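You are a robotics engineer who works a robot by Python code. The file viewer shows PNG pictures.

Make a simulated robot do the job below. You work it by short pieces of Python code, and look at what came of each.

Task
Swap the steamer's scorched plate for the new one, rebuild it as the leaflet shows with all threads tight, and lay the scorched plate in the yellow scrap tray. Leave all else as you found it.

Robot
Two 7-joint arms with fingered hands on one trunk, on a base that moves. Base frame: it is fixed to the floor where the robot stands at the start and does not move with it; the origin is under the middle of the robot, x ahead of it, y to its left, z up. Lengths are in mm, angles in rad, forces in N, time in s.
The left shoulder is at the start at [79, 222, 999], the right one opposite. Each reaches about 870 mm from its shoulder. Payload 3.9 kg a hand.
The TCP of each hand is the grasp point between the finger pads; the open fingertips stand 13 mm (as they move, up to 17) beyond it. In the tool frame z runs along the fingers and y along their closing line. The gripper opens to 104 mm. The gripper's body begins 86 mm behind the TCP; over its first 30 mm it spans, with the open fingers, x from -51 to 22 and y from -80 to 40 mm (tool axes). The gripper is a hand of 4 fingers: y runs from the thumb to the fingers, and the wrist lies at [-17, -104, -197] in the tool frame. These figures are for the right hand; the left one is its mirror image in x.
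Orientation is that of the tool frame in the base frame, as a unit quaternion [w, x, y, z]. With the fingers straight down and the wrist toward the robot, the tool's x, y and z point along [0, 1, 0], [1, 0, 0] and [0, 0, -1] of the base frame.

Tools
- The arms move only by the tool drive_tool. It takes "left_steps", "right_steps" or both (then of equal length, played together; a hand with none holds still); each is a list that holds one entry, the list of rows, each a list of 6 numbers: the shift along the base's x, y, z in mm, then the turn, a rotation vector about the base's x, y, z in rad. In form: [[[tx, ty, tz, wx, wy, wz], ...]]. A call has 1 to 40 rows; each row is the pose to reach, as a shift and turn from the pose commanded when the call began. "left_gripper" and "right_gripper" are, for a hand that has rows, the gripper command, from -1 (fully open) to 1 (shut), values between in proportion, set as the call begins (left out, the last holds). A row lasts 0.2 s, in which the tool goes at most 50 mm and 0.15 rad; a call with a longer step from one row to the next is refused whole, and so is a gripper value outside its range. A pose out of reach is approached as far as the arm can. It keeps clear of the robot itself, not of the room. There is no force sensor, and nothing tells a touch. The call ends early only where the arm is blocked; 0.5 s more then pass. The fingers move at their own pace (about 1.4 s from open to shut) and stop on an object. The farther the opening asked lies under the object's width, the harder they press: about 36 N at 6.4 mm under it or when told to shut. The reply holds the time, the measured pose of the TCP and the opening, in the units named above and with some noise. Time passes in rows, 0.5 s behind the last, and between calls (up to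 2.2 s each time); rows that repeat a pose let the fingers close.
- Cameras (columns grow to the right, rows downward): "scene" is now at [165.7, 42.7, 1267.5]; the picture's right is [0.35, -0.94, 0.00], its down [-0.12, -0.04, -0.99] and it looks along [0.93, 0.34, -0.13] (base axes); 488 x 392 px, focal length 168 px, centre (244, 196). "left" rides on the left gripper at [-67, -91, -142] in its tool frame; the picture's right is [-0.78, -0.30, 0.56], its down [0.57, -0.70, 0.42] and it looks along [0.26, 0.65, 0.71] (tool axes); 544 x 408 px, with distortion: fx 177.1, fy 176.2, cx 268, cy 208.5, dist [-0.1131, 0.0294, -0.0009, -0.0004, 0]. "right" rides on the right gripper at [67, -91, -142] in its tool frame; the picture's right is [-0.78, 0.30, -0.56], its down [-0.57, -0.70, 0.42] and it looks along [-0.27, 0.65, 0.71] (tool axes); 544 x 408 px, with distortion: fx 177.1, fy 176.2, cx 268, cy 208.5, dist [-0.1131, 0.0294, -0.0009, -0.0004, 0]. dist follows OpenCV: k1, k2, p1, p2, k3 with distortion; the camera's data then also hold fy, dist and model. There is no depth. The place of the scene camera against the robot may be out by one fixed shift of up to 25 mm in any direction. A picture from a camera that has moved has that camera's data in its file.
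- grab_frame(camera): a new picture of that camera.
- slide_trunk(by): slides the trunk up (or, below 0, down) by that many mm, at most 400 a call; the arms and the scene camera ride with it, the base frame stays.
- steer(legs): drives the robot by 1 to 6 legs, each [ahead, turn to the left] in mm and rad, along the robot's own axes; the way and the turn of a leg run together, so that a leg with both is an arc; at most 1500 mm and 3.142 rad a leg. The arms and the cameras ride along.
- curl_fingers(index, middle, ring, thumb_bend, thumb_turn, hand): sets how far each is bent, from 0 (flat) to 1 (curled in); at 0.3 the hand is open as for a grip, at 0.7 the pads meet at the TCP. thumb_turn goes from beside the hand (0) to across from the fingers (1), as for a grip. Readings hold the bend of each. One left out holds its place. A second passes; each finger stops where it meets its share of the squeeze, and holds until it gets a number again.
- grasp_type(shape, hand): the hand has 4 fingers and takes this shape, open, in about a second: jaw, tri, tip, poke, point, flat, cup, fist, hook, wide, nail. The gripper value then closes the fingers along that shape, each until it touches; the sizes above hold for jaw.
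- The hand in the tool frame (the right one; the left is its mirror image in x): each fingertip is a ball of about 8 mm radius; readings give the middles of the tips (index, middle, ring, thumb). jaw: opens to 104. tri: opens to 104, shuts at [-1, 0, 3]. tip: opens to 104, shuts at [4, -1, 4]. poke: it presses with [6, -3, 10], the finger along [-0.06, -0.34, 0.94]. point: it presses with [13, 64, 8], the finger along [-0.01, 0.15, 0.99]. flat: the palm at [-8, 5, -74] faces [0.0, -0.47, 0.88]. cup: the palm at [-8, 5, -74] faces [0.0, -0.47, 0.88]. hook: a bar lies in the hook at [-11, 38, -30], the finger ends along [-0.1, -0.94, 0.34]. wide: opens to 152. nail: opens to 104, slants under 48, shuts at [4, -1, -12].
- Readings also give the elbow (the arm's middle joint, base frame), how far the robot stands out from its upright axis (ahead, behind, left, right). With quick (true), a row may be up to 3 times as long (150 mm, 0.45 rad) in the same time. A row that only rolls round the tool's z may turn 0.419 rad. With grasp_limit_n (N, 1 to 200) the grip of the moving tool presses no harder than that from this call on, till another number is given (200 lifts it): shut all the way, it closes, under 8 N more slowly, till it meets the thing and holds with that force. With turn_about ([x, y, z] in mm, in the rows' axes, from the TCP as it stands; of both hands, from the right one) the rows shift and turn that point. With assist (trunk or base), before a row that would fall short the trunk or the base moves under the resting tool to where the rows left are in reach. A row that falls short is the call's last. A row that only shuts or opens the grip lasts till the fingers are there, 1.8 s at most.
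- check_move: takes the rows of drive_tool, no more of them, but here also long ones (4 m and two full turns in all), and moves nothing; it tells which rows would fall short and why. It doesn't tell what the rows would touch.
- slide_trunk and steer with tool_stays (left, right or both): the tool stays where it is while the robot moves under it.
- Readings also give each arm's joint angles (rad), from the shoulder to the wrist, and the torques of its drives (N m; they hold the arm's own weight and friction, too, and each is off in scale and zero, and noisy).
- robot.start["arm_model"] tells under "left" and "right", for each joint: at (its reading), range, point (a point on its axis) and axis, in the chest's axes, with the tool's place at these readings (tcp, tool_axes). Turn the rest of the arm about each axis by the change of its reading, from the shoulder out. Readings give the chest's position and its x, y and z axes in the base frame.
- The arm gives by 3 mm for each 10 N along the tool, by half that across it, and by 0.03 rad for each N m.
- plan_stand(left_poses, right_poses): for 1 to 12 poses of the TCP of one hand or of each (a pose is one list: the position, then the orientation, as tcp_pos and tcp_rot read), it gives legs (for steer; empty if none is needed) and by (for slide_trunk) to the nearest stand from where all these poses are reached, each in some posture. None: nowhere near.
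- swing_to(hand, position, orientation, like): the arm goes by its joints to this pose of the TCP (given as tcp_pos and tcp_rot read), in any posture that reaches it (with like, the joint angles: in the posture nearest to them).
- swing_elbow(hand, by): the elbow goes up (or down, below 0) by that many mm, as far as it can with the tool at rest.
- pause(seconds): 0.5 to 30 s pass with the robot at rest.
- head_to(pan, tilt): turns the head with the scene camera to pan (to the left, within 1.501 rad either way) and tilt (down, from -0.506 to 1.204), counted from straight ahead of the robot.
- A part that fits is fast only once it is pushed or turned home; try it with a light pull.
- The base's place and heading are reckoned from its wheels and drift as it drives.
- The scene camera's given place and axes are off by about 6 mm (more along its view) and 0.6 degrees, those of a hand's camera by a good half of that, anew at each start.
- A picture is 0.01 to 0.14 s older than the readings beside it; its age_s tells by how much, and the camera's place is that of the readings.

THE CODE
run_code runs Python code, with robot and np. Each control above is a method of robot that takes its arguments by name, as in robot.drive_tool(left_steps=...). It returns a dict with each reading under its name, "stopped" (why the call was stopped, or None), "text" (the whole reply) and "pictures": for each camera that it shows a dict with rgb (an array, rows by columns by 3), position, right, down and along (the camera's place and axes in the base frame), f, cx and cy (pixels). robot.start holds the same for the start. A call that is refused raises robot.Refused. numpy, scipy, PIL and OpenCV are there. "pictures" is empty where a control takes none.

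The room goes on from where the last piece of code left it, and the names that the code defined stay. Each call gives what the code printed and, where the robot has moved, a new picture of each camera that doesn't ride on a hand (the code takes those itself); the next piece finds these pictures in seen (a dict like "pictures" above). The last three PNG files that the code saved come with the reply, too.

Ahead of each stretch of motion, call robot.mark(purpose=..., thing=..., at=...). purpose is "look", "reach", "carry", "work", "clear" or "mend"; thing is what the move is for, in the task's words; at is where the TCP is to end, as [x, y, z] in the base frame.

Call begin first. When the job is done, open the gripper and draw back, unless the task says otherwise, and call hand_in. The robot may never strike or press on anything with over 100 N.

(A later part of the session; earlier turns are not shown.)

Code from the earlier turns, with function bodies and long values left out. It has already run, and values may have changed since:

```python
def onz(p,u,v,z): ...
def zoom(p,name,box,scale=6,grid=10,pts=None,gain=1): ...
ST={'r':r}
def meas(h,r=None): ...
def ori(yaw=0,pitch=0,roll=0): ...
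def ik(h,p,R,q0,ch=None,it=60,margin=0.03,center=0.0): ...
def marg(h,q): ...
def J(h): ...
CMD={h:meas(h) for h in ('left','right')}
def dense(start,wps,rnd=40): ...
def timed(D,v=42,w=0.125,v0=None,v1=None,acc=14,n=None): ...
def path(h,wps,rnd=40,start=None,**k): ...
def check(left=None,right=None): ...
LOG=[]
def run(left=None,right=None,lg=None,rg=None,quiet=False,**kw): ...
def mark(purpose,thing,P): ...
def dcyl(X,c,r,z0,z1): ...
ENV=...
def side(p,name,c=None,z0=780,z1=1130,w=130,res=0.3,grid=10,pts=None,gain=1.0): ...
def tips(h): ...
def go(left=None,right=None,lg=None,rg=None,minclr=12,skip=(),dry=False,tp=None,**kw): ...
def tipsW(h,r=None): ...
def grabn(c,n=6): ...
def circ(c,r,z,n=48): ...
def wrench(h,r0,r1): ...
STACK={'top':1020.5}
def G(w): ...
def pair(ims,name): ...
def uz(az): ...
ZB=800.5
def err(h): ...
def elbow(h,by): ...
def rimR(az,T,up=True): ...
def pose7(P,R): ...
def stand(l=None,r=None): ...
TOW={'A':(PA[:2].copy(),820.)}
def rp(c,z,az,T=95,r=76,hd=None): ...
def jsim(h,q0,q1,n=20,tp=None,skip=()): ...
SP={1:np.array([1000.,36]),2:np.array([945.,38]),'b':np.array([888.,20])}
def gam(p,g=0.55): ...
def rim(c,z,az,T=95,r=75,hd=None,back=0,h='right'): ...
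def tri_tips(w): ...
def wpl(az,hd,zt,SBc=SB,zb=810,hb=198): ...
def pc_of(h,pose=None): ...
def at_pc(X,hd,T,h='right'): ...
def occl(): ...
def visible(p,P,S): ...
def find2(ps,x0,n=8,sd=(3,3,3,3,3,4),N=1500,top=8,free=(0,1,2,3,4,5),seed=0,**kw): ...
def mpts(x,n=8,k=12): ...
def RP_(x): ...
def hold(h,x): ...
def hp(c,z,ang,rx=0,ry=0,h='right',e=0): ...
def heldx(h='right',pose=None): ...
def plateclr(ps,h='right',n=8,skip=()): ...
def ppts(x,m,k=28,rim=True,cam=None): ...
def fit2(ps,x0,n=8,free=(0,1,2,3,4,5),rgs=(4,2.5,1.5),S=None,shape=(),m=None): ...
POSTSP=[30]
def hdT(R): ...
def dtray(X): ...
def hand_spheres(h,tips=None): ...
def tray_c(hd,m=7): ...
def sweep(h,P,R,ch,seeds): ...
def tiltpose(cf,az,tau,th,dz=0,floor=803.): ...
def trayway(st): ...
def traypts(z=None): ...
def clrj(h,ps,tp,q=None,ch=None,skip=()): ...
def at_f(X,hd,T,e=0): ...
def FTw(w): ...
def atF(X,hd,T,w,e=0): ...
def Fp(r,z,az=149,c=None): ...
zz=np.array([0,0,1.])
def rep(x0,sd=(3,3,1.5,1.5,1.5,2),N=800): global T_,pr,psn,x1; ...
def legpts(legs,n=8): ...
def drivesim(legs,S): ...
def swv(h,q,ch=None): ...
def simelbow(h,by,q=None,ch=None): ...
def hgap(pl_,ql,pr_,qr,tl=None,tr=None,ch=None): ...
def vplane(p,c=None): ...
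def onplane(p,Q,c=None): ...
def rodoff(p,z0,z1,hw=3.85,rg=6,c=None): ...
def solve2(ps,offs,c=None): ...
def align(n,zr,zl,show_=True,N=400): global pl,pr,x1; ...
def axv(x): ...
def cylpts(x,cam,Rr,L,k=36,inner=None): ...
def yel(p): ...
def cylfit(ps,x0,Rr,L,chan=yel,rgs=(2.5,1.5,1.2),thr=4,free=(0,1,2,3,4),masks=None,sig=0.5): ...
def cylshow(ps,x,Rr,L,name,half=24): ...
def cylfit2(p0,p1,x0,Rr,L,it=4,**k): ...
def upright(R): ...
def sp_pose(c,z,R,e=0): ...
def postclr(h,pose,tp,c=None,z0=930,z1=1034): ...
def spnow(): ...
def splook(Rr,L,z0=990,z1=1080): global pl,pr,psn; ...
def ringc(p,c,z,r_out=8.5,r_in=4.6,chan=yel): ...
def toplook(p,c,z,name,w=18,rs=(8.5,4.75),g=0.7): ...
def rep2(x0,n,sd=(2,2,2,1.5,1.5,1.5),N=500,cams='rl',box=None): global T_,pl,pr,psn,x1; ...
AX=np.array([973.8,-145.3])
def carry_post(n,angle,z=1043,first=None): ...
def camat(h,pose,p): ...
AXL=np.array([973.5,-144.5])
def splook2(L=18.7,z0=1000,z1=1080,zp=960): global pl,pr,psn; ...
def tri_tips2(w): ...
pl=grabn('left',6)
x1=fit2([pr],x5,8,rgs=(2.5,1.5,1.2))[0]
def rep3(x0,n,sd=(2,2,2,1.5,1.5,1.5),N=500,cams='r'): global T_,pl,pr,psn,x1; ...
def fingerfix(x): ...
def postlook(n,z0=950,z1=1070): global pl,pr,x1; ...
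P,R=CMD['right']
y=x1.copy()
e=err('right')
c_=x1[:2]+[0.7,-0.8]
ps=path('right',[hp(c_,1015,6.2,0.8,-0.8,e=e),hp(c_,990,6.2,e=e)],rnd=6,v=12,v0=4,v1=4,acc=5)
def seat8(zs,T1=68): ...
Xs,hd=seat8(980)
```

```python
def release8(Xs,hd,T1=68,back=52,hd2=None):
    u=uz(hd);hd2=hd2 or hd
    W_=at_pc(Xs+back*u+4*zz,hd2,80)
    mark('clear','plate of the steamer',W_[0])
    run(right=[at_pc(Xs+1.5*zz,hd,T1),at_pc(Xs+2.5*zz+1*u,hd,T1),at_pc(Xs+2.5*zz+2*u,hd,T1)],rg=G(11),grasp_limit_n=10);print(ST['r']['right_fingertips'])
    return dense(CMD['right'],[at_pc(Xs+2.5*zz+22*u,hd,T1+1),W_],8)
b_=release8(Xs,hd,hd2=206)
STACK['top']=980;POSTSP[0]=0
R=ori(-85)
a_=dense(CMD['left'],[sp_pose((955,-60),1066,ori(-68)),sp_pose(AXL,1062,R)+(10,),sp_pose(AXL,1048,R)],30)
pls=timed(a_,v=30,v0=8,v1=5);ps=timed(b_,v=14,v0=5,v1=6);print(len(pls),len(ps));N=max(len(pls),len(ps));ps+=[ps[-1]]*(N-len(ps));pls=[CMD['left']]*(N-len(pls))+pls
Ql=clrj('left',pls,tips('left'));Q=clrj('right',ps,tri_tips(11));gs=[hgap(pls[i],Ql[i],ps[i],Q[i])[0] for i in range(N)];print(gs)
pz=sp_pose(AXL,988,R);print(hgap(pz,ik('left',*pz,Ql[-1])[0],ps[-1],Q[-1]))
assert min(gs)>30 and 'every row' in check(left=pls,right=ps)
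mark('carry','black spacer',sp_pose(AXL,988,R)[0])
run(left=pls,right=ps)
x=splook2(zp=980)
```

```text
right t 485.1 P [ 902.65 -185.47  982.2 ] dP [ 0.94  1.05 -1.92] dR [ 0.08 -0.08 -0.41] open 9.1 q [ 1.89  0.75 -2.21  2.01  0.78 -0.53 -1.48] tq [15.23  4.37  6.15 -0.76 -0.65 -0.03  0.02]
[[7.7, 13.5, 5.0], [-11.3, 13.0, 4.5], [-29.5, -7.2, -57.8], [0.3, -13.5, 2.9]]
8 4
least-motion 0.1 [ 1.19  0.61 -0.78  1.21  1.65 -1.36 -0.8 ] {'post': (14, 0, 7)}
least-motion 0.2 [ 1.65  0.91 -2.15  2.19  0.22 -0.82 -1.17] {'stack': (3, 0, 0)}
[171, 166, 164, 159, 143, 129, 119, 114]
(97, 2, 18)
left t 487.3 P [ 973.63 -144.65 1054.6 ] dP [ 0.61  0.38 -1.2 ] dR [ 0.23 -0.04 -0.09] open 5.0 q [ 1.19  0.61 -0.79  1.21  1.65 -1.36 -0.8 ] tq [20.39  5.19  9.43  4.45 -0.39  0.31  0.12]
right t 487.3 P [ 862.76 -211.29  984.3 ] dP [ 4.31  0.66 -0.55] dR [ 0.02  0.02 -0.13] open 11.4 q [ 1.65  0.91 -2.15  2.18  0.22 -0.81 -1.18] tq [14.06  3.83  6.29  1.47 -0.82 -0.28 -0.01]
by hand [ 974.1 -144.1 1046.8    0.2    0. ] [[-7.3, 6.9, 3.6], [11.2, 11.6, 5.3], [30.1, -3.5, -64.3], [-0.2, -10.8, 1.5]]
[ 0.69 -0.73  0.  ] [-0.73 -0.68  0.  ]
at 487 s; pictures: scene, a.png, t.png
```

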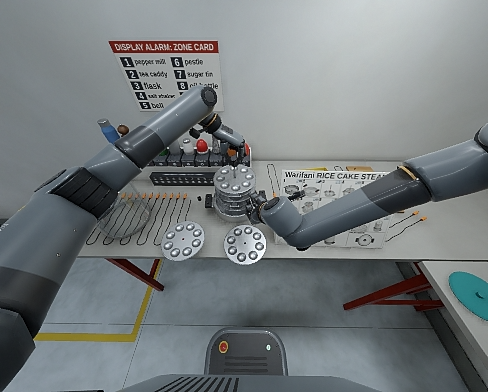

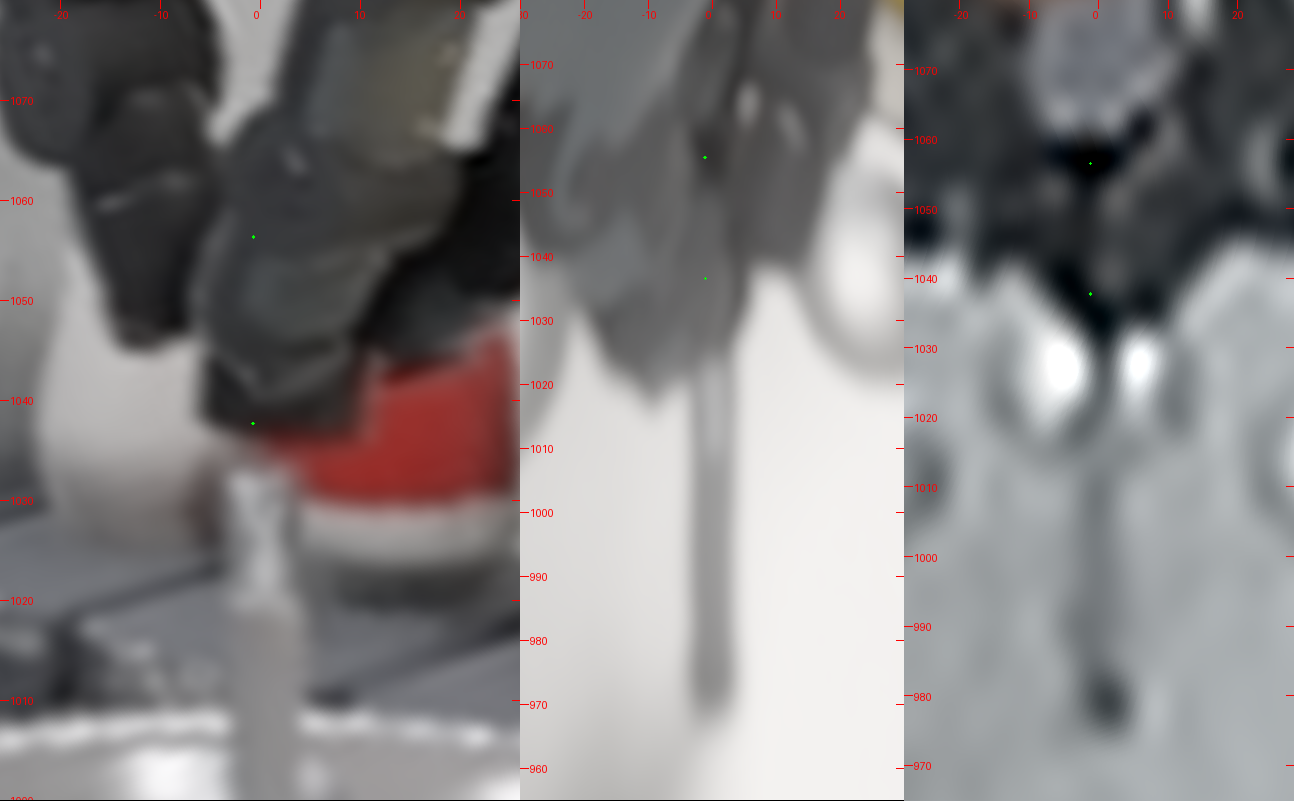

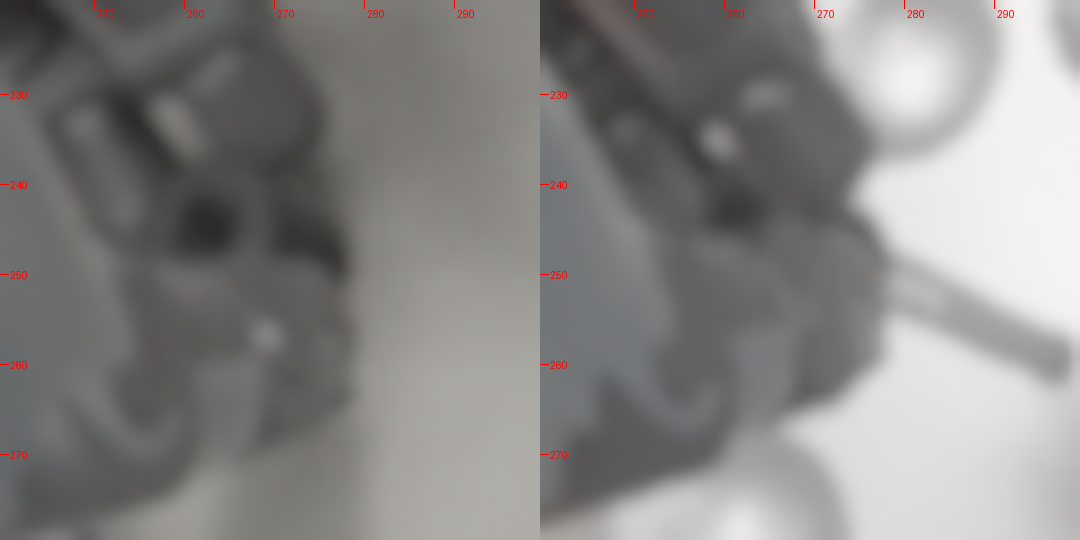

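```python
Tl=tipsW('left');print(Tl.round(1))
for q in LOG[-16:]: print(q['clock'],q['left_opening'],q['left_fingertips'])
pr=grabn('right',24);pl=grabn('left',24)
def stretch(p,lo,hi): q=dict(p);q['rgb']=np.clip((np.asarray(p['rgb'],float)-lo)/(hi-lo),0,1)**0.8*255;return q
side(stretch(pr,5,110),'a.png',c=AX,z0=1015,z1=1080,w=32,res=0.07,pts=Tl,grid=5)
zoom(stretch(pl,10,110),'b.png',(240,220,295,275),17,5,pts=np.r_[Tl,circ(AX,8,1036,24),circ(AX,8,1054.5,24)])
```

```text
[[ 967.  -152.1 1051. ]
 [ 985.8 -155.2 1049.3]
 [1003.3 -138.8 1118.9]
 [ 972.5 -133.9 1053.1]]
456.7 30.2 [[-10.0, 22.8, 4.2], [11.0, 22.8, 4.2], [30.8, -6.5, -54.0], [0.1, -24.6, 3.4]]
458.0 11.6 [[-7.9, 10.9, 4.2], [11.3, 11.0, 4.1], [30.1, -7.5, -55.3], [-0.5, -15.9, 2.6]]
459.5 10.8 [[-7.5, 11.9, 3.7], [11.2, 11.8, 3.7], [29.6, -5.4, -63.3], [0.8, -14.4, 2.1]]
468.9 10.8 [[-7.5, 11.9, 3.7], [11.2, 11.8, 3.7], [30.1, -3.5, -64.3], [-0.2, -14.5, 2.7]]
470.6 10.0 [[-8.2, 10.5, 3.8], [11.2, 11.8, 3.7], [30.1, -3.5, -64.3], [-0.5, -13.8, 2.6]]
473.3 9.7 [[-8.3, 11.7, 3.8], [11.2, 11.8, 3.7], [30.1, -3.5, -64.3], [0.4, -14.6, 3.1]]
474.5 9.7 [[-8.3, 11.7, 3.8], [11.2, 11.8, 3.7], [30.1, -3.5, -64.3], [0.4, -14.6, 3.1]]
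477.5 9.7 [[-7.9, 11.5, 4.4], [11.2, 11.8, 3.7], [30.1, -3.5, -64.3], [0.4, -14.6, 3.1]]
478.5 9.7 [[-7.9, 11.5, 4.4], [11.2, 11.8, 3.7], [30.1, -3.5, -64.3], [0.4, -14.6, 3.1]]
479.2 9.7 [[-7.9, 11.5, 4.4], [11.2, 11.8, 3.7], [30.1, -3.5, -64.3], [0.4, -14.6, 3.1]]
480.1 9.7 [[-7.9, 11.5, 4.4], [11.2, 11.8, 3.7], [30.1, -3.5, -64.3], [0.4, -14.6, 3.1]]
481.1 9.7 [[-7.9, 11.5, 4.4], [11.2, 11.8, 3.7], [30.1, -3.5, -64.3], [0.4, -14.6, 3.1]]
482.2 9.4 [[-7.9, 11.5, 4.4], [11.2, 11.8, 3.7], [30.1, -3.5, -64.3], [-1.1, -14.5, 2.9]]
484.0 11.1 [[-7.9, 11.5, 4.4], [11.2, 11.8, 3.7], [30.1, -3.5, -64.3], [-0.4, -14.7, 2.3]]
485.1 11.1 [[-7.9, 11.5, 4.4], [11.2, 11.8, 3.7], [30.1, -3.5, -64.3], [-0.4, -14.7, 2.3]]
487.3 5.0 [[-7.3, 6.9, 3.6], [11.2, 11.6, 5.3], [30.1, -3.5, -64.3], [-0.2, -10.8, 1.5]]
at 487 s; pictures: a.png, b.png
```

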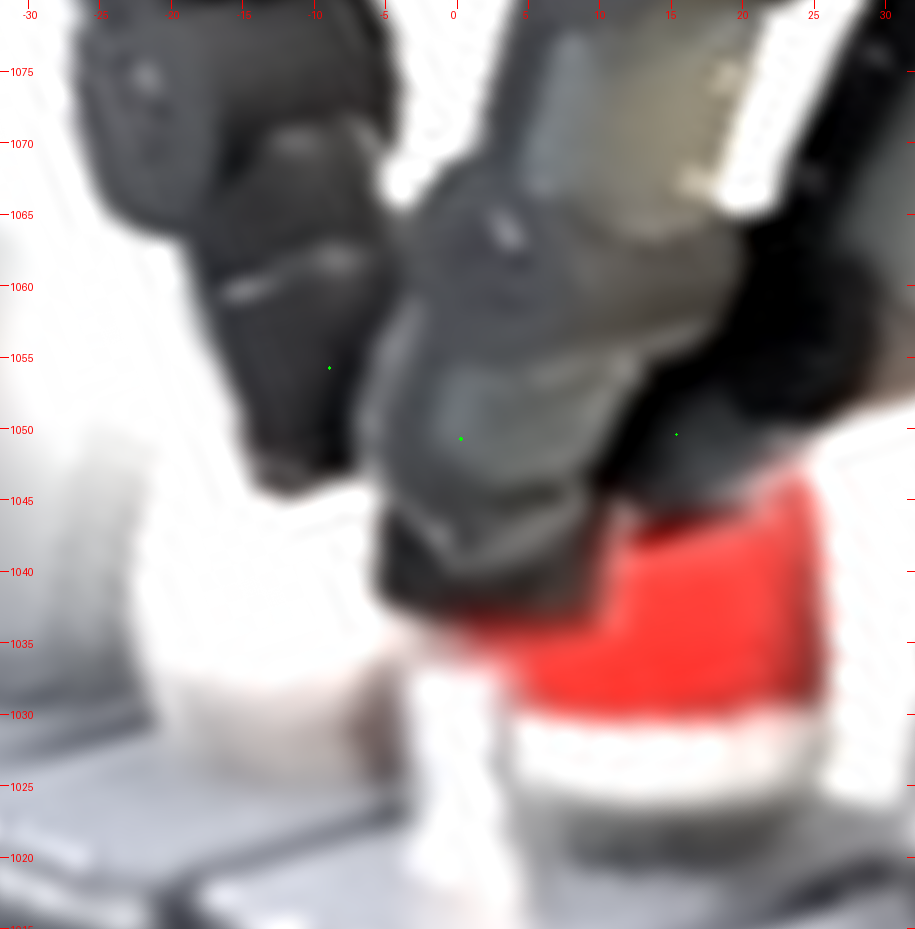

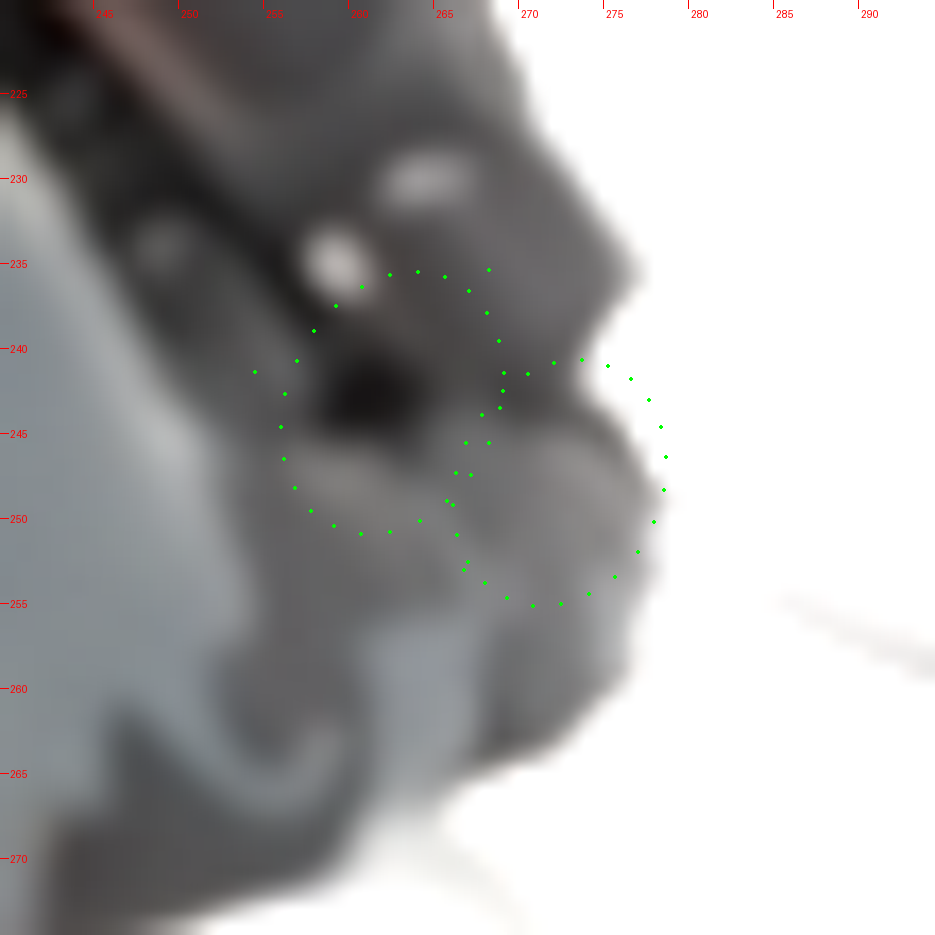

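```python
Pl,Rl=meas('left');w_=axv([0,0,0,0.5,-6]);cb=np.array([976.5,-145.7,1036.5]);SPC=dict(p=Rl.T@(cb+9.3*w_-Pl),w=Rl.T@w_);print(SPC)
e=err('left');RU=upright(CMD['left'][1])
tg=sp_pose(cb[:2]+[-2.55,0.4],1036.3+9.3,RU,e)
ps=path('left',[tg],v=5,w=0.05,v0=3,v1=2);print(len(ps))
go(left=ps,skip=('post',))
def splook3(z0=1010,z1=1075,zb=1036):
    global pr,pl
    pr=grabn('right',20);pl=grabn('left',20);x=spnow();print('by hand',x.round(1),ST['r']['left_fingertips'])
    pair([side(stretch(pr,5,170),None,c=AX,z0=z0,z1=z1,w=24,res=0.08,grid=5),side(stretch(pl,10,200),None,c=AX,z0=z0-35,z1=z1,w=24,res=0.12,grid=5)],'a.png')
    zoom(stretch(pl,10,140),'b.png',(245,222,300,272),14,5,pts=np.r_[circ(AX,8,zb,24)])
    print(vplane(pr)[1].round(2),vplane(pl)[1].round(2))
splook3()
```

```text
{'p': array([2.75, 2.3 , 8.85]), 'w': array([ 0.  ,  0.1 , -0.99])}
3
sim left 3 err 0.0 margin 0.67 q [ 1.13  0.65 -0.74  1.25  1.71 -1.31 -0.84] elbow [ 656.  123. 1197.] {'stack': (64, 6, 0)}
left t 488.3 P [ 969.79 -140.79 1055.6 ] dP [-0.53  1.95  0.23] dR [ 0.31 -0.14 -0.05] open 6.3 q [ 1.13  0.64 -0.73  1.25  1.7  -1.32 -0.83] tq [20.18  5.16  9.77  4.34 -0.07  0.18  0.03]
by hand [ 972.8 -143.7 1047.    -0.1   -0.3] [[-7.3, 6.9, 3.6], [11.2, 11.6, 5.3], [30.1, -3.5, -64.3], [0.2, -10.9, 1.9]]
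[ 0.69 -0.73  0.  ] [-0.78 -0.63  0.  ]
at 488 s; pictures: scene, a.png, b.png
```

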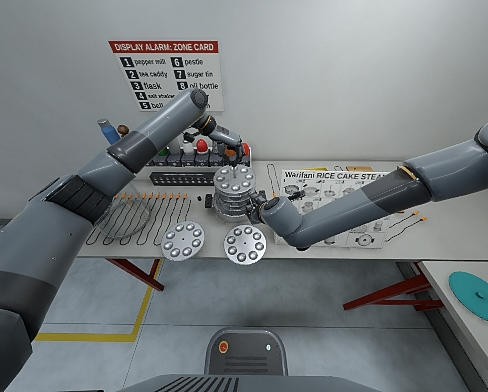

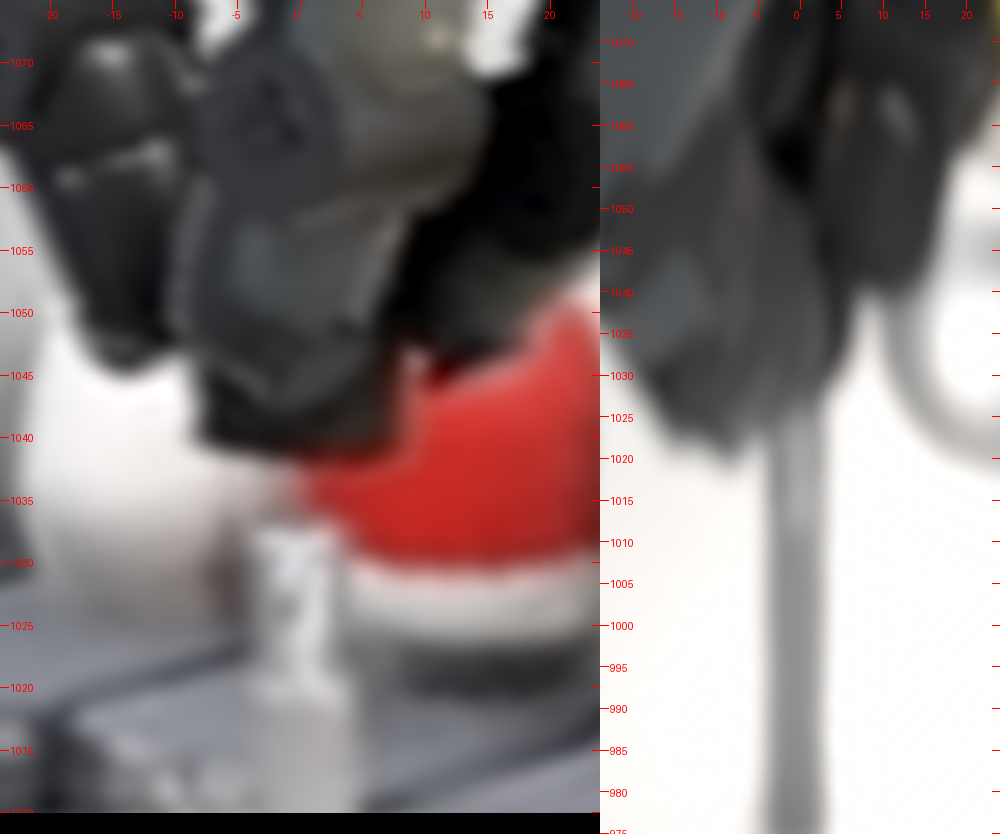

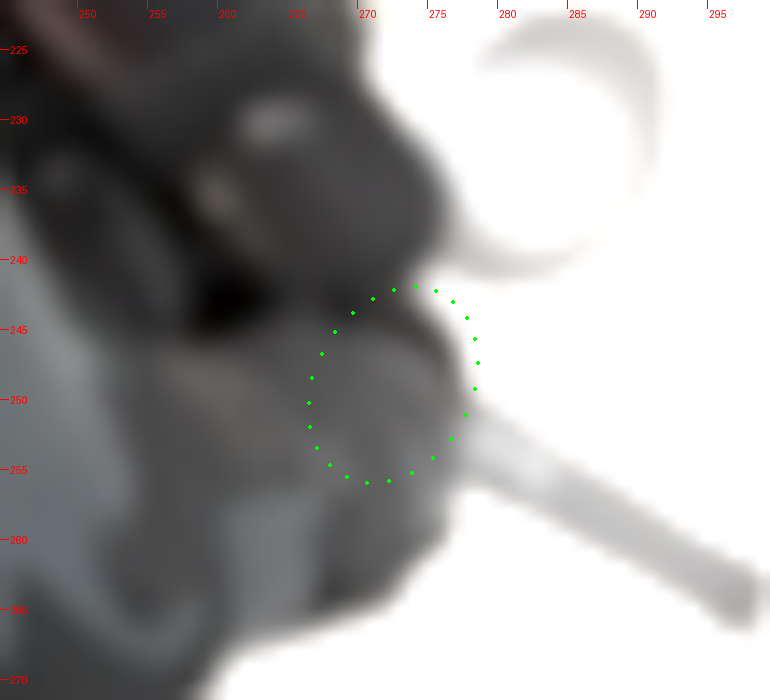

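```python
P,R=CMD['left'];dd=np.array([-0.2,-0.3,0]);r0=ST['r']
run(left=[(P+dd-3*zz,R),(P+dd-6*zz,R),(P+dd-8.5*zz,R)]);print(wrench('left',r0,ST['r']))
splook3(zb=1030)
```

```text
left t 489.3 P [ 970.52 -141.13 1045.1 ] dP [ 0.4   1.92 -1.77] dR [ 0.21 -0.01 -0.06] open 7.2 q [ 1.11  0.63 -0.73  1.24  1.7  -1.31 -0.85] tq [20.99  5.22  9.5   4.26 -0.22  0.22  0.04]
(array([0.3, 0.2, 0.5]), array([ 0.81,  0.06, -0.27, -0.08, -0.15,  0.04,  0.01]))
by hand [ 973.5 -144.  1036.5   -0.    -0.2] [[-7.3, 6.9, 3.6], [11.2, 11.6, 5.3], [30.1, -3.5, -64.3], [0.2, -10.9, 1.9]]
[ 0.69 -0.73  0.  ] [-0.78 -0.63  0.  ]
at 489 s; pictures: scene, a.png, b.png
```

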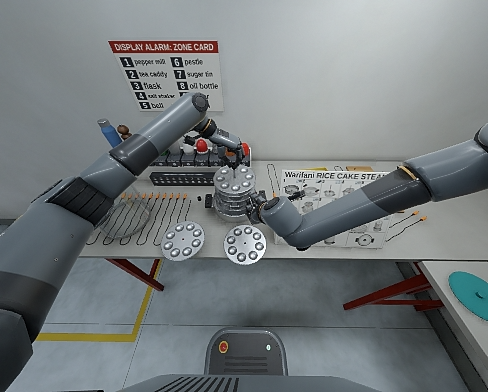

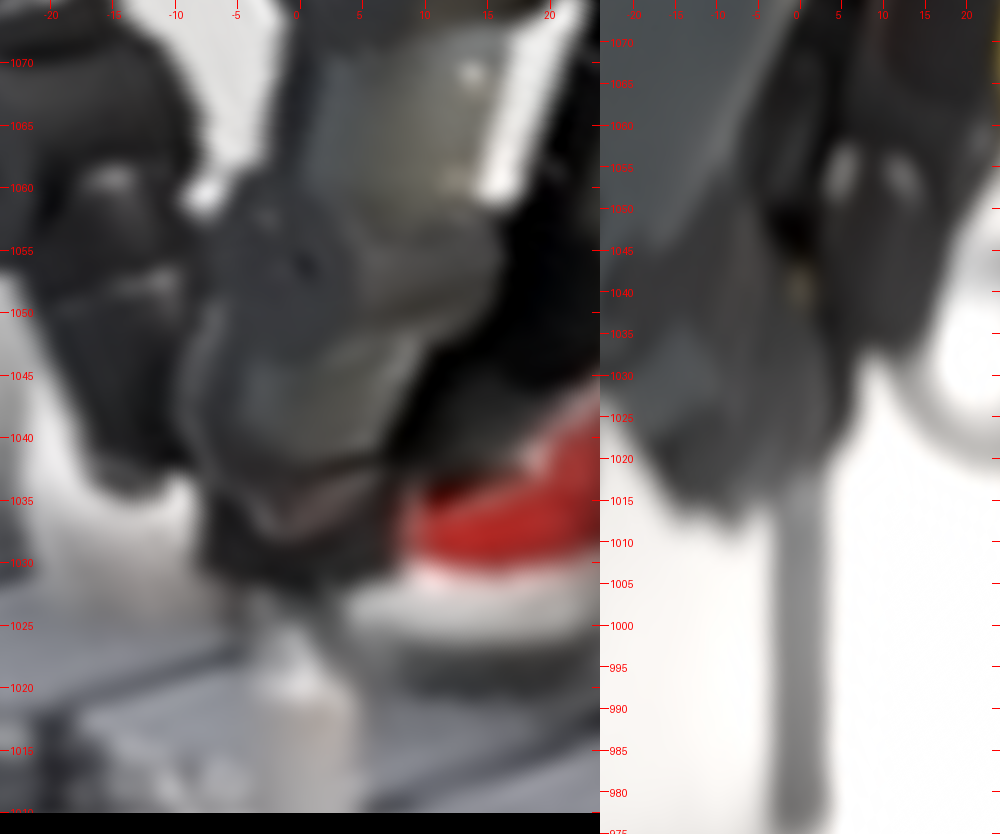

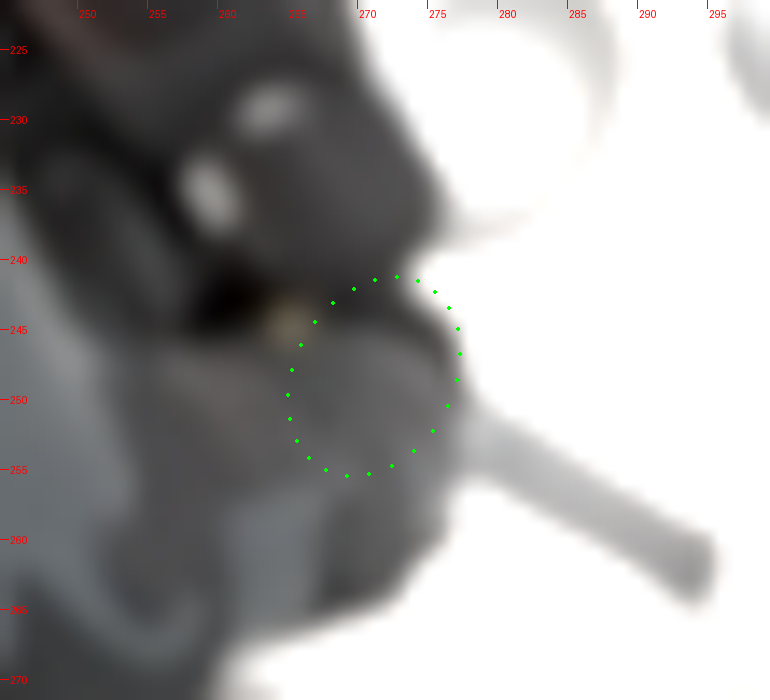

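```python
P,R=CMD['left'];r0=ST['r']
ps=path('left',[(P-48.5*zz,R)],v=14,v0=4,v1=3,acc=5)
run(left=ps);print(wrench('left',r0,ST['r']))
splook3(z0=965,z1=1030,zb=979)
psn=grabn('scene',8)
x6,inf=find2([psn,pl],[769.5,-192,810,0,0,32.5],8,sd=(3,3,0,0,0,2),N=600,free=(0,1,5),top=5);print(x6.round(1),inf)
x6r,inf=find2([pr],[769.5,-192,810,0,0,32.5],8,sd=(3,3,0,0,0,2),N=600,free=(0,1,5),top=5);print(x6r.round(1),inf)
```

```text
left t 490.6 P [ 969.17 -142.16  997.7 ] dP [-0.95  0.89 -0.67] dR [ 0.21 -0.01 -0.06] open 7.2 q [ 1.06  0.6  -0.75  1.21  1.66 -1.26 -0.91] tq [20.59  5.91  9.54  5.01 -0.43  0.28  0.08]
(array([0.2, 0.5, 0.1]), array([-0.4 ,  0.69,  0.04,  0.75, -0.21,  0.06,  0.04]))
by hand [ 972.2 -145.1  989.1   -0.    -0.2] [[-7.3, 6.9, 3.6], [11.2, 11.6, 5.3], [30.1, -3.5, -64.3], [0.2, -10.9, 1.9]]
[ 0.69 -0.73  0.  ] [-0.77 -0.64  0.  ]
[ 770.9 -189.7  810.     0.     0.    32.8] {'med': 0.34, 'n': 523, 'good': 366, 'spread': np.float64(0.0)}
[ 773.3 -191.9  810.     0.     0.    32.8] {'med': 0.16, 'n': 107, 'good': 105, 'spread': np.float64(0.0)}
at 491 s; pictures: scene, a.png, b.png
```

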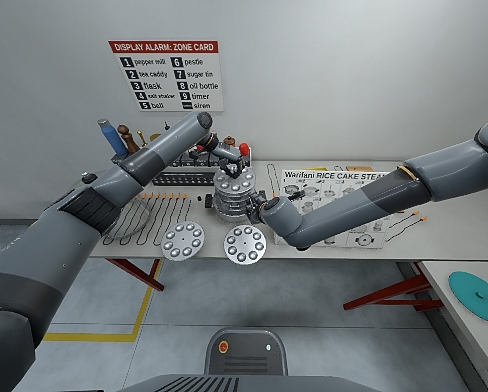

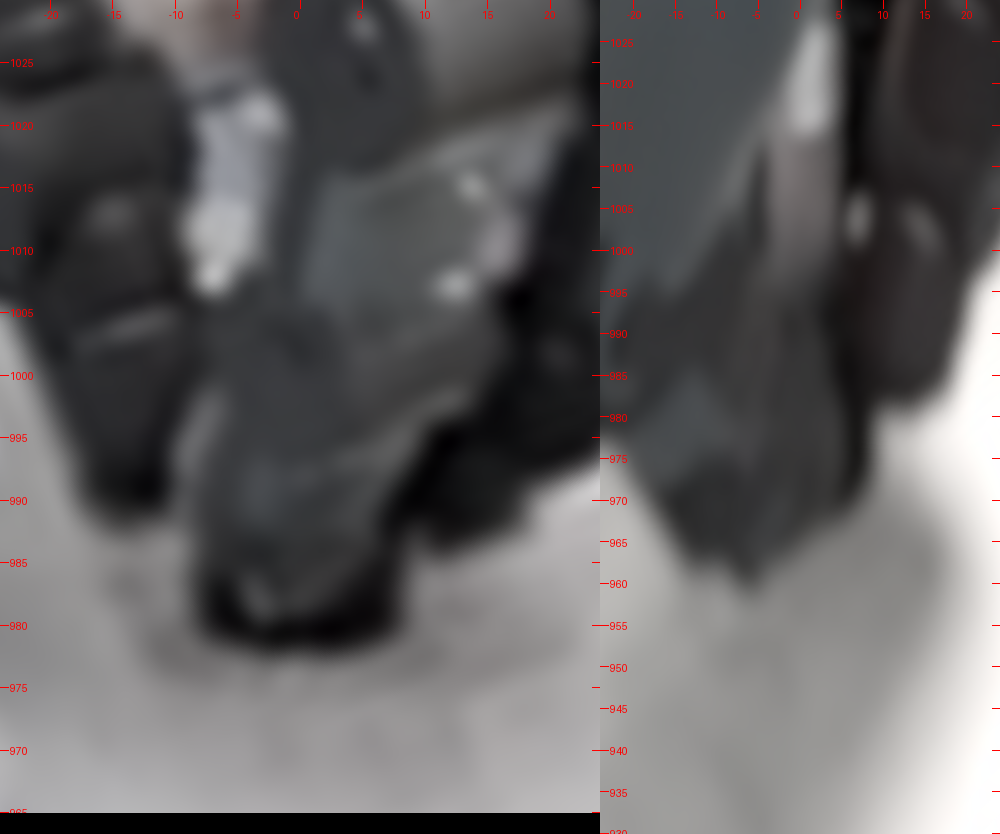

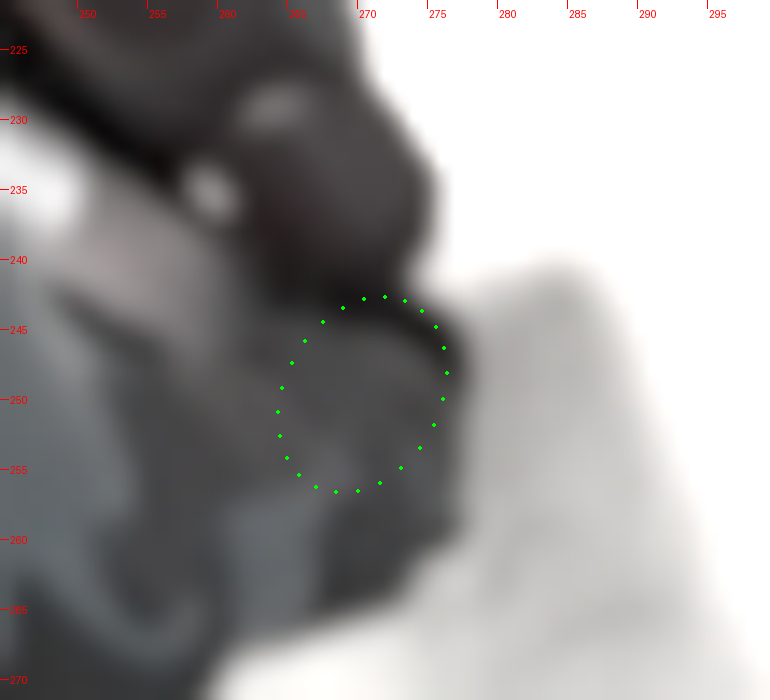

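```python
x6=np.array([772,-191,810,0,0,32.8]);az6=190.3;TOW['B']=(x6[:2].copy(),811.);ENV['pileB']=lambda X:dcyl(X,x6[:2],87,ZB,811)
SP[1]=np.array([999.5,39.])
P,R=CMD['left']
mark('clear','black spacer',P+[0,0,62])
run(left=[(P-1*zz,R),(P,R)],lg=G(32));print(ST['r']['left_fingertips'])
POSTSP[0]=20
R2=ori(-14);pk=(np.r_[SP[1],818]-R2@np.array([1,-1,0]),R2);hv=(pk[0]+[0,0,34],R2)
a_=dense(CMD['left'],[(P+[2,-3,68],R,14),(np.array([985,25,1035.]),ori(-50)),(hv[0]+[0,3,70],R2),hv],45)
pre=at_pc(np.r_[x6[:2],811]+108*uz(az6),az6,86)
b_=dense(CMD['right'],[at_pc((745,-220,945),198,82),at_pc((645,-216,862),191,85),pre],40)
pls=timed(a_,v=38,w=0.135);ps=timed(b_,n=len(pls))
Ql=clrj('left',pls,tri_tips2(32));Q=clrj('right',ps,tri_tips(18));print(len(ps),[postclr('left',p_,tips('left'),z0=980)[0] for p_ in pls[:6]],min(hgap(pls[i],Ql[i],ps[i],Q[i])[0] for i in range(len(ps))),round(min(marg('right',q) for q in Q),2))
assert 'every row' in check(left=pls,right=ps)
mark('reach','plate 6 of the steamer',pre[0])
run(left=pls,right=ps,rg=G(18))
rep3(x6,8,cams='rs');Tl=tipsW('left')
zoom(gam(pl,.7),'b.png',(220,190,340,310),7,10,pts=np.r_[Tl,circ(SP[1],8,819.5,16)])
```

```text
left t 491.5 P [ 969.35 -142.24  997.2 ] dP [-0.77  0.81 -1.17] dR [ 0.21 -0.01 -0.06] open 15.8 q [ 1.06  0.6  -0.75  1.21  1.66 -1.26 -0.91] tq [20.68  4.9   9.5   4.66 -0.13  0.17  0.03]
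[[-8.3, 10.9, 2.7], [11.5, 14.3, 3.6], [30.1, -3.5, -64.3], [0.3, -14.4, 1.8]]
least-motion 0.2 [ 0.7   0.78 -0.88  1.35  0.79 -0.78  0.45] {'bench': (40, 0, 13), 'shelf': (58, 8, 13), 'pot': (26, 0, 13), 'stack': (25, 18, 0), 'post': (13, 6, 0), 'sp': (25, 18, 13)}
least-motion 0.1 [ 1.07  0.37 -2.32  1.98 -0.14 -1.58 -0.7 ] {'bench': (41, 0, 13), 'stack': (47, 18, 0), 'pileB': (16, 0, 13)}
14 [(0, 3.7), (18, 8.9), (0, 20.8), (0, 42.1), (1, 71.8), (2, 102.6)] 111 0.15
left t 494.9 P [1000.72   38.43  852.  ] dP [ 0.49  0.64 -0.  ] dR [ 0.05  0.15 -0.18] open 30.7 q [ 0.7   0.79 -0.9   1.35  0.8  -0.77  0.45] tq [17.04  6.87  9.84  5.18 -1.37  0.4   0.04]
right t 494.9 P [ 662.31 -211.78  809.4 ] dP [ 0.06  0.18 -1.36] dR [-0.24 -0.06 -0.05] open 17.8 q [ 1.06  0.37 -2.32  1.97 -0.15 -1.58 -0.71] tq [ 9.71  1.03  3.83  5.96 -1.1  -0.48 -0.06]
err [ 0.1  0.2 -1.4] [190.2  86. ] [[666.4, -219.1, 793.6], [662.4, -200.9, 792.6], [605.0, -191.4, 820.3], [666.2, -210.7, 827.6]] [[7.9, 15.6, 3.8], [-10.8, 16.6, 3.2], [-30.2, -7.3, -53.4], [-0.3, -18.4, 2.8]]
rs [ 772.1 -191.9  810.8   -0.6    0.3   32.7] {'med': 0.32, 'n': 530, 'good': 344}
r [109.  109.9 167.1 107.6] az [161.6 151.8 147.1 157.4] z [-18.2 -19.    8.4  15.9]
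at 495 s; pictures: scene, a.png, b.png
```

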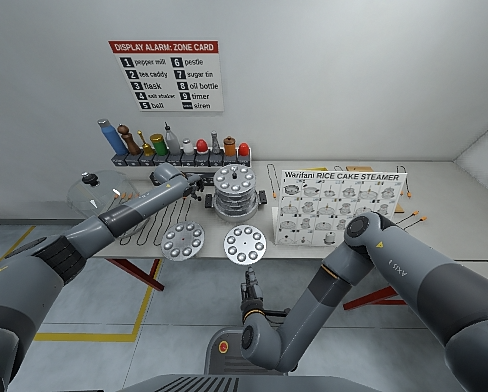

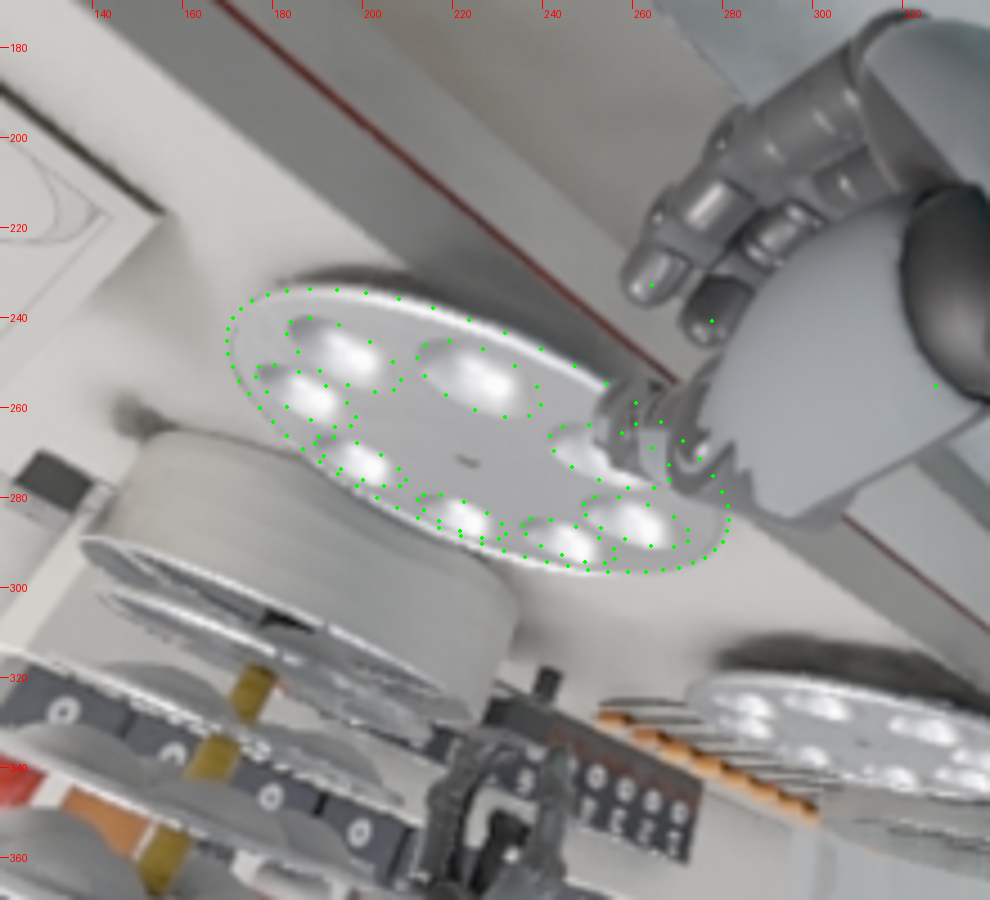

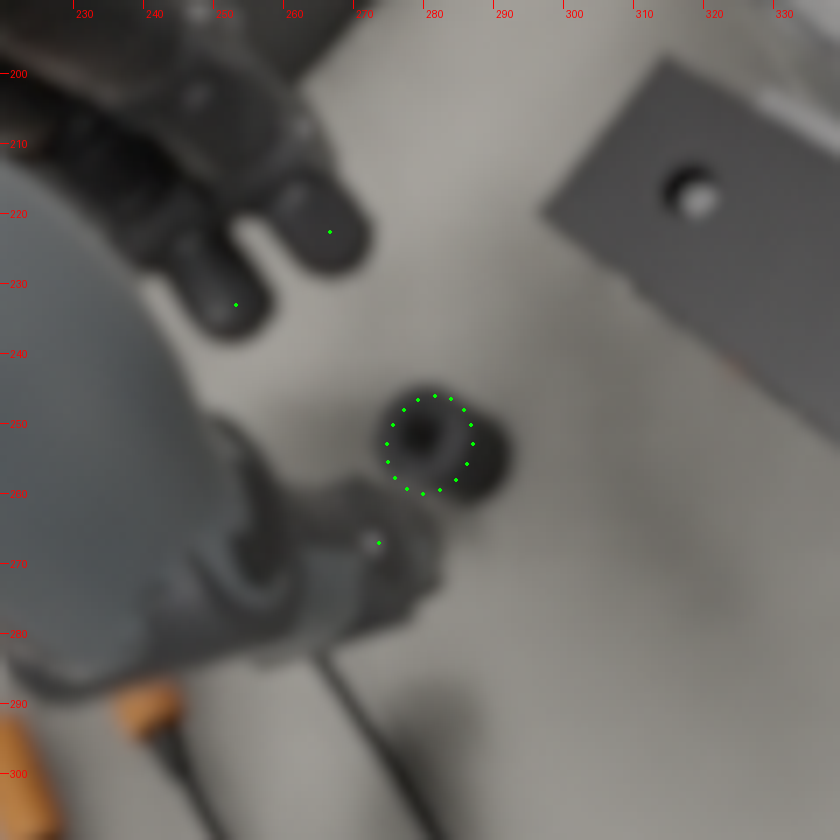

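```python
x6=x1.copy();s1=onz(pl,279.9,251.9,819.3);print(s1.round(1));SP[1]=s1[:2]
e=err('left');R2=CMD['left'][1]
pk=(np.r_[SP[1],817.6]-R2@np.array([1,-1.5,0])-e*[0.6,0.4,0],R2)
P,R=CMD['right'];u=uz(190.2)
ps=path('right',[(P-34*u+0.5*zz,R)],v=12,v0=6,v1=3,acc=5)
pls=timed(dense(CMD['left'],[(pk[0]+[0,0,14],R2),pk],6),v=12,v0=6,v1=4,n=len(ps));print(len(ps))
go(left=pls,right=ps,skip=('sp','pileB','bench'),tp={'left':tri_tips2(30),'right':tri_tips(18)},minclr=8)
T_=tipsW('right');print(np.hypot(*(T_[:,:2]-x6[:2]).T).round(1),T_.round(1).tolist())
pl=grabn('left',6);Tl=tipsW('left');print(Tl.round(1))
zoom(gam(pl,.7),'b.png',(220,200,330,310),8,10,pts=np.r_[Tl,circ(SP[1],8,819.5,16)])
```

```text
[1001.4   39.2  819.3]
4
sim left 4 err 0.0 margin 1.12 q [ 0.69  0.72 -0.91  1.24  0.78 -0.7   0.42] elbow [ 577.  170. 1100.] {'shelf': (48, 15, 3), 'pot': (26, 0, 0), 'stack': (41, 32, 1)}
sim right 4 err 0.1 margin 0.38 q [ 0.55  0.58 -1.82  1.88 -0.48 -1.38 -1.23] elbow [ 539. -549. 1039.] {}
left t 496.1 P [1002.81   37.47  816.3 ] dP [ 0.48 -0.11 -1.3 ] dR [ 0.1   0.05 -0.18] open 30.7 q [ 0.71  0.73 -0.94  1.23  0.79 -0.69  0.44] tq [17.06  6.64  9.08  4.88 -1.38  0.43  0.1 ]
right t 496.1 P [ 695.74 -203.89  811.9 ] dP [0.02 2.05 0.64] dR [-0.29  0.    0.13] open 17.8 q [ 1.11  0.39 -2.29  1.94 -0.11 -1.5  -0.72] tq [10.61  1.24  4.29  5.53 -1.15 -0.53  0.  ]
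[ 74.8  76.3 134.   73.2] [[699.8, -211.3, 796.1], [695.8, -193.0, 795.1], [638.4, -183.7, 822.8], [699.7, -202.8, 830.1]]
[[1023.5   22.9  812.4]
 [1027.5   42.3  811.9]
 [1004.1   67.7  871.1]
 [ 978.5   43.7  813.5]]
at 496 s; pictures: scene, b.png
```

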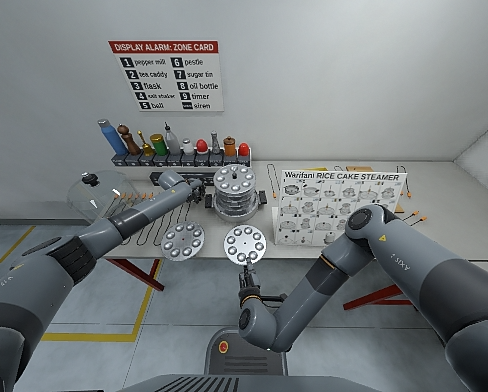

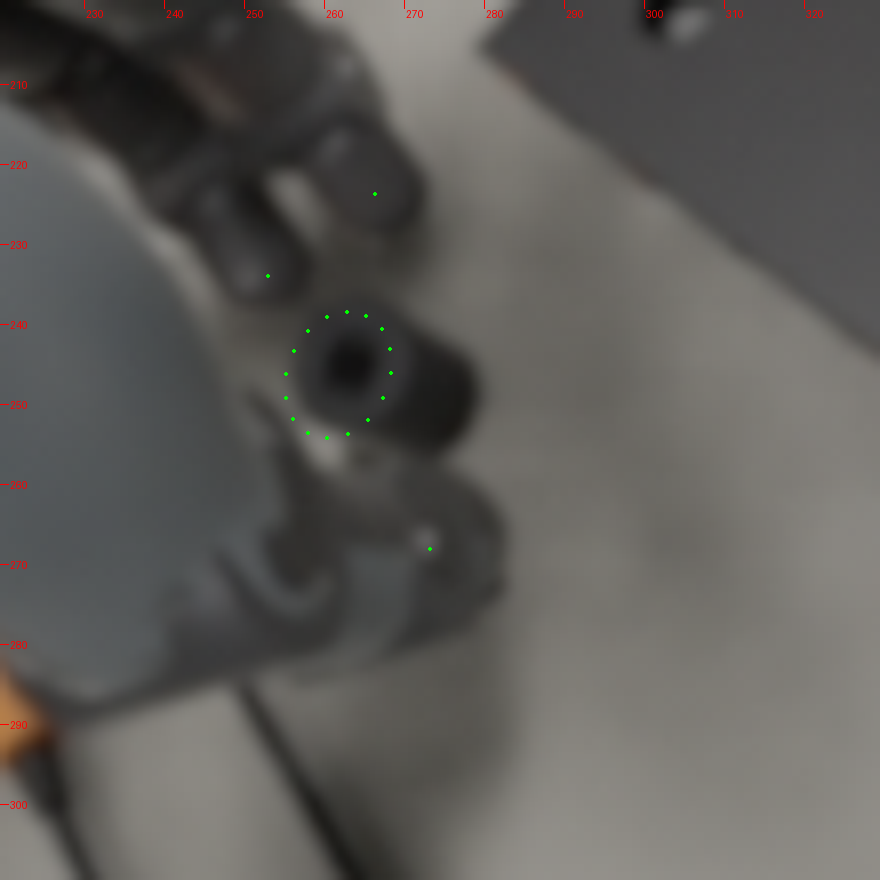

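```python
P,R=CMD['right'];Pl,Rl=CMD['left']
run(right=[(P,R)]*4,left=[(Pl-0.7*zz,Rl)]*4,lg=1,rg=1,grasp_limit_n=8);print(ST['r']['left_fingertips'],ST['r']['right_fingertips'])
mark('carry','plate 6 of the steamer',hp(AX,999,28.5)[0])
run(right=[(P+1*zz,R),(P+3*zz,R),(P+8*zz,rimR(190.2,87)),(P+16*zz,rimR(190.2,88))],rg=1,grasp_limit_n=36)
rep3(x6+[0,0,15,0,1,0],8,sd=(2,2,4,3,5,2),N=2000,cams='rs')
y,s=fingerfix(x1);print(y.round(1),s,ST['r']['left_fingertips'])
Pl,Rl=meas('left');SPC=dict(p=Rl.T@(np.array([1001.4,39.0,810.0])-Pl),w=Rl.T@zz);print(SPC);REF=pl
zoom(gam(pl,.6),'b.png',(230,210,300,280),10,10,pts=np.r_[tipsW('left')])
```

```text
left t 498.4 P [1002.88   38.1   816.1 ] dP [ 0.54  0.52 -0.8 ] dR [ 0.05  0.15 -0.18] open 8.7 q [ 0.71  0.73 -0.94  1.23  0.79 -0.69  0.44] tq [17.66  6.55  9.07  4.49 -1.22  0.38  0.05]
right t 498.4 P [ 695.51 -203.9   812.  ] dP [-0.2   2.04  0.74] dR [-0.39  0.13  0.13] open 1.5 q [ 1.11  0.39 -2.29  1.94 -0.11 -1.5  -0.72] tq [10.35  0.87  4.33  5.18 -1.1  -0.68 -0.01]
[[-7.5, 11.8, 4.4], [10.9, 12.4, 4.0], [29.7, -5.7, -62.5], [-0.7, -13.2, 3.0]] [[7.6, 6.6, 3.4], [-11.3, 6.9, 2.7], [-30.0, -6.5, -63.1], [-0.2, -7.3, 2.8]]
right t 499.6 P [ 697.1  -207.16  826.3 ] dP [ 1.39 -1.22 -0.96] dR [-0.2   0.06 -0.28] open 0.3 q [ 1.11  0.39 -2.29  1.97 -0.12 -1.55 -0.72] tq [10.17  0.27  4.73  5.21 -1.32 -0.88 -0.02]
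err [ 1.4 -1.2 -1. ] [189.9  87.9] [[701.5, -214.1, 819.6], [698.2, -196.2, 820.4], [629.2, -188.3, 833.5], [699.6, -207.6, 831.9]] [[7.6, 6.6, 3.4], [-10.6, 5.8, 3.2], [-30.3, -5.0, -63.9], [0.9, -5.7, 2.2]]
rs [ 770.4 -194.3  832.7    5.6    0.6   32.3] {'med': 0.35, 'n': 463, 'good': 298, 'spread': np.float64(0.1)}
r [ 71.9  72.1 141.3  72. ] az [164.7 150.2 145.2 158.4] z [-11.7 -12.8  -1.1  -0.1]
[ 781.9 -188.2  827.5    5.6    0.6   32.3] 14.021461027524047 [[-7.5, 11.8, 4.4], [10.9, 12.4, 4.0], [30.0, -4.4, -64.4], [-0.7, -13.2, 3.0]]
{'p': array([ 0.51, -1.64,  6.1 ]), 'w': array([ 0., -0., -1.])}
at 500 s; pictures: scene, a.png, b.png
```

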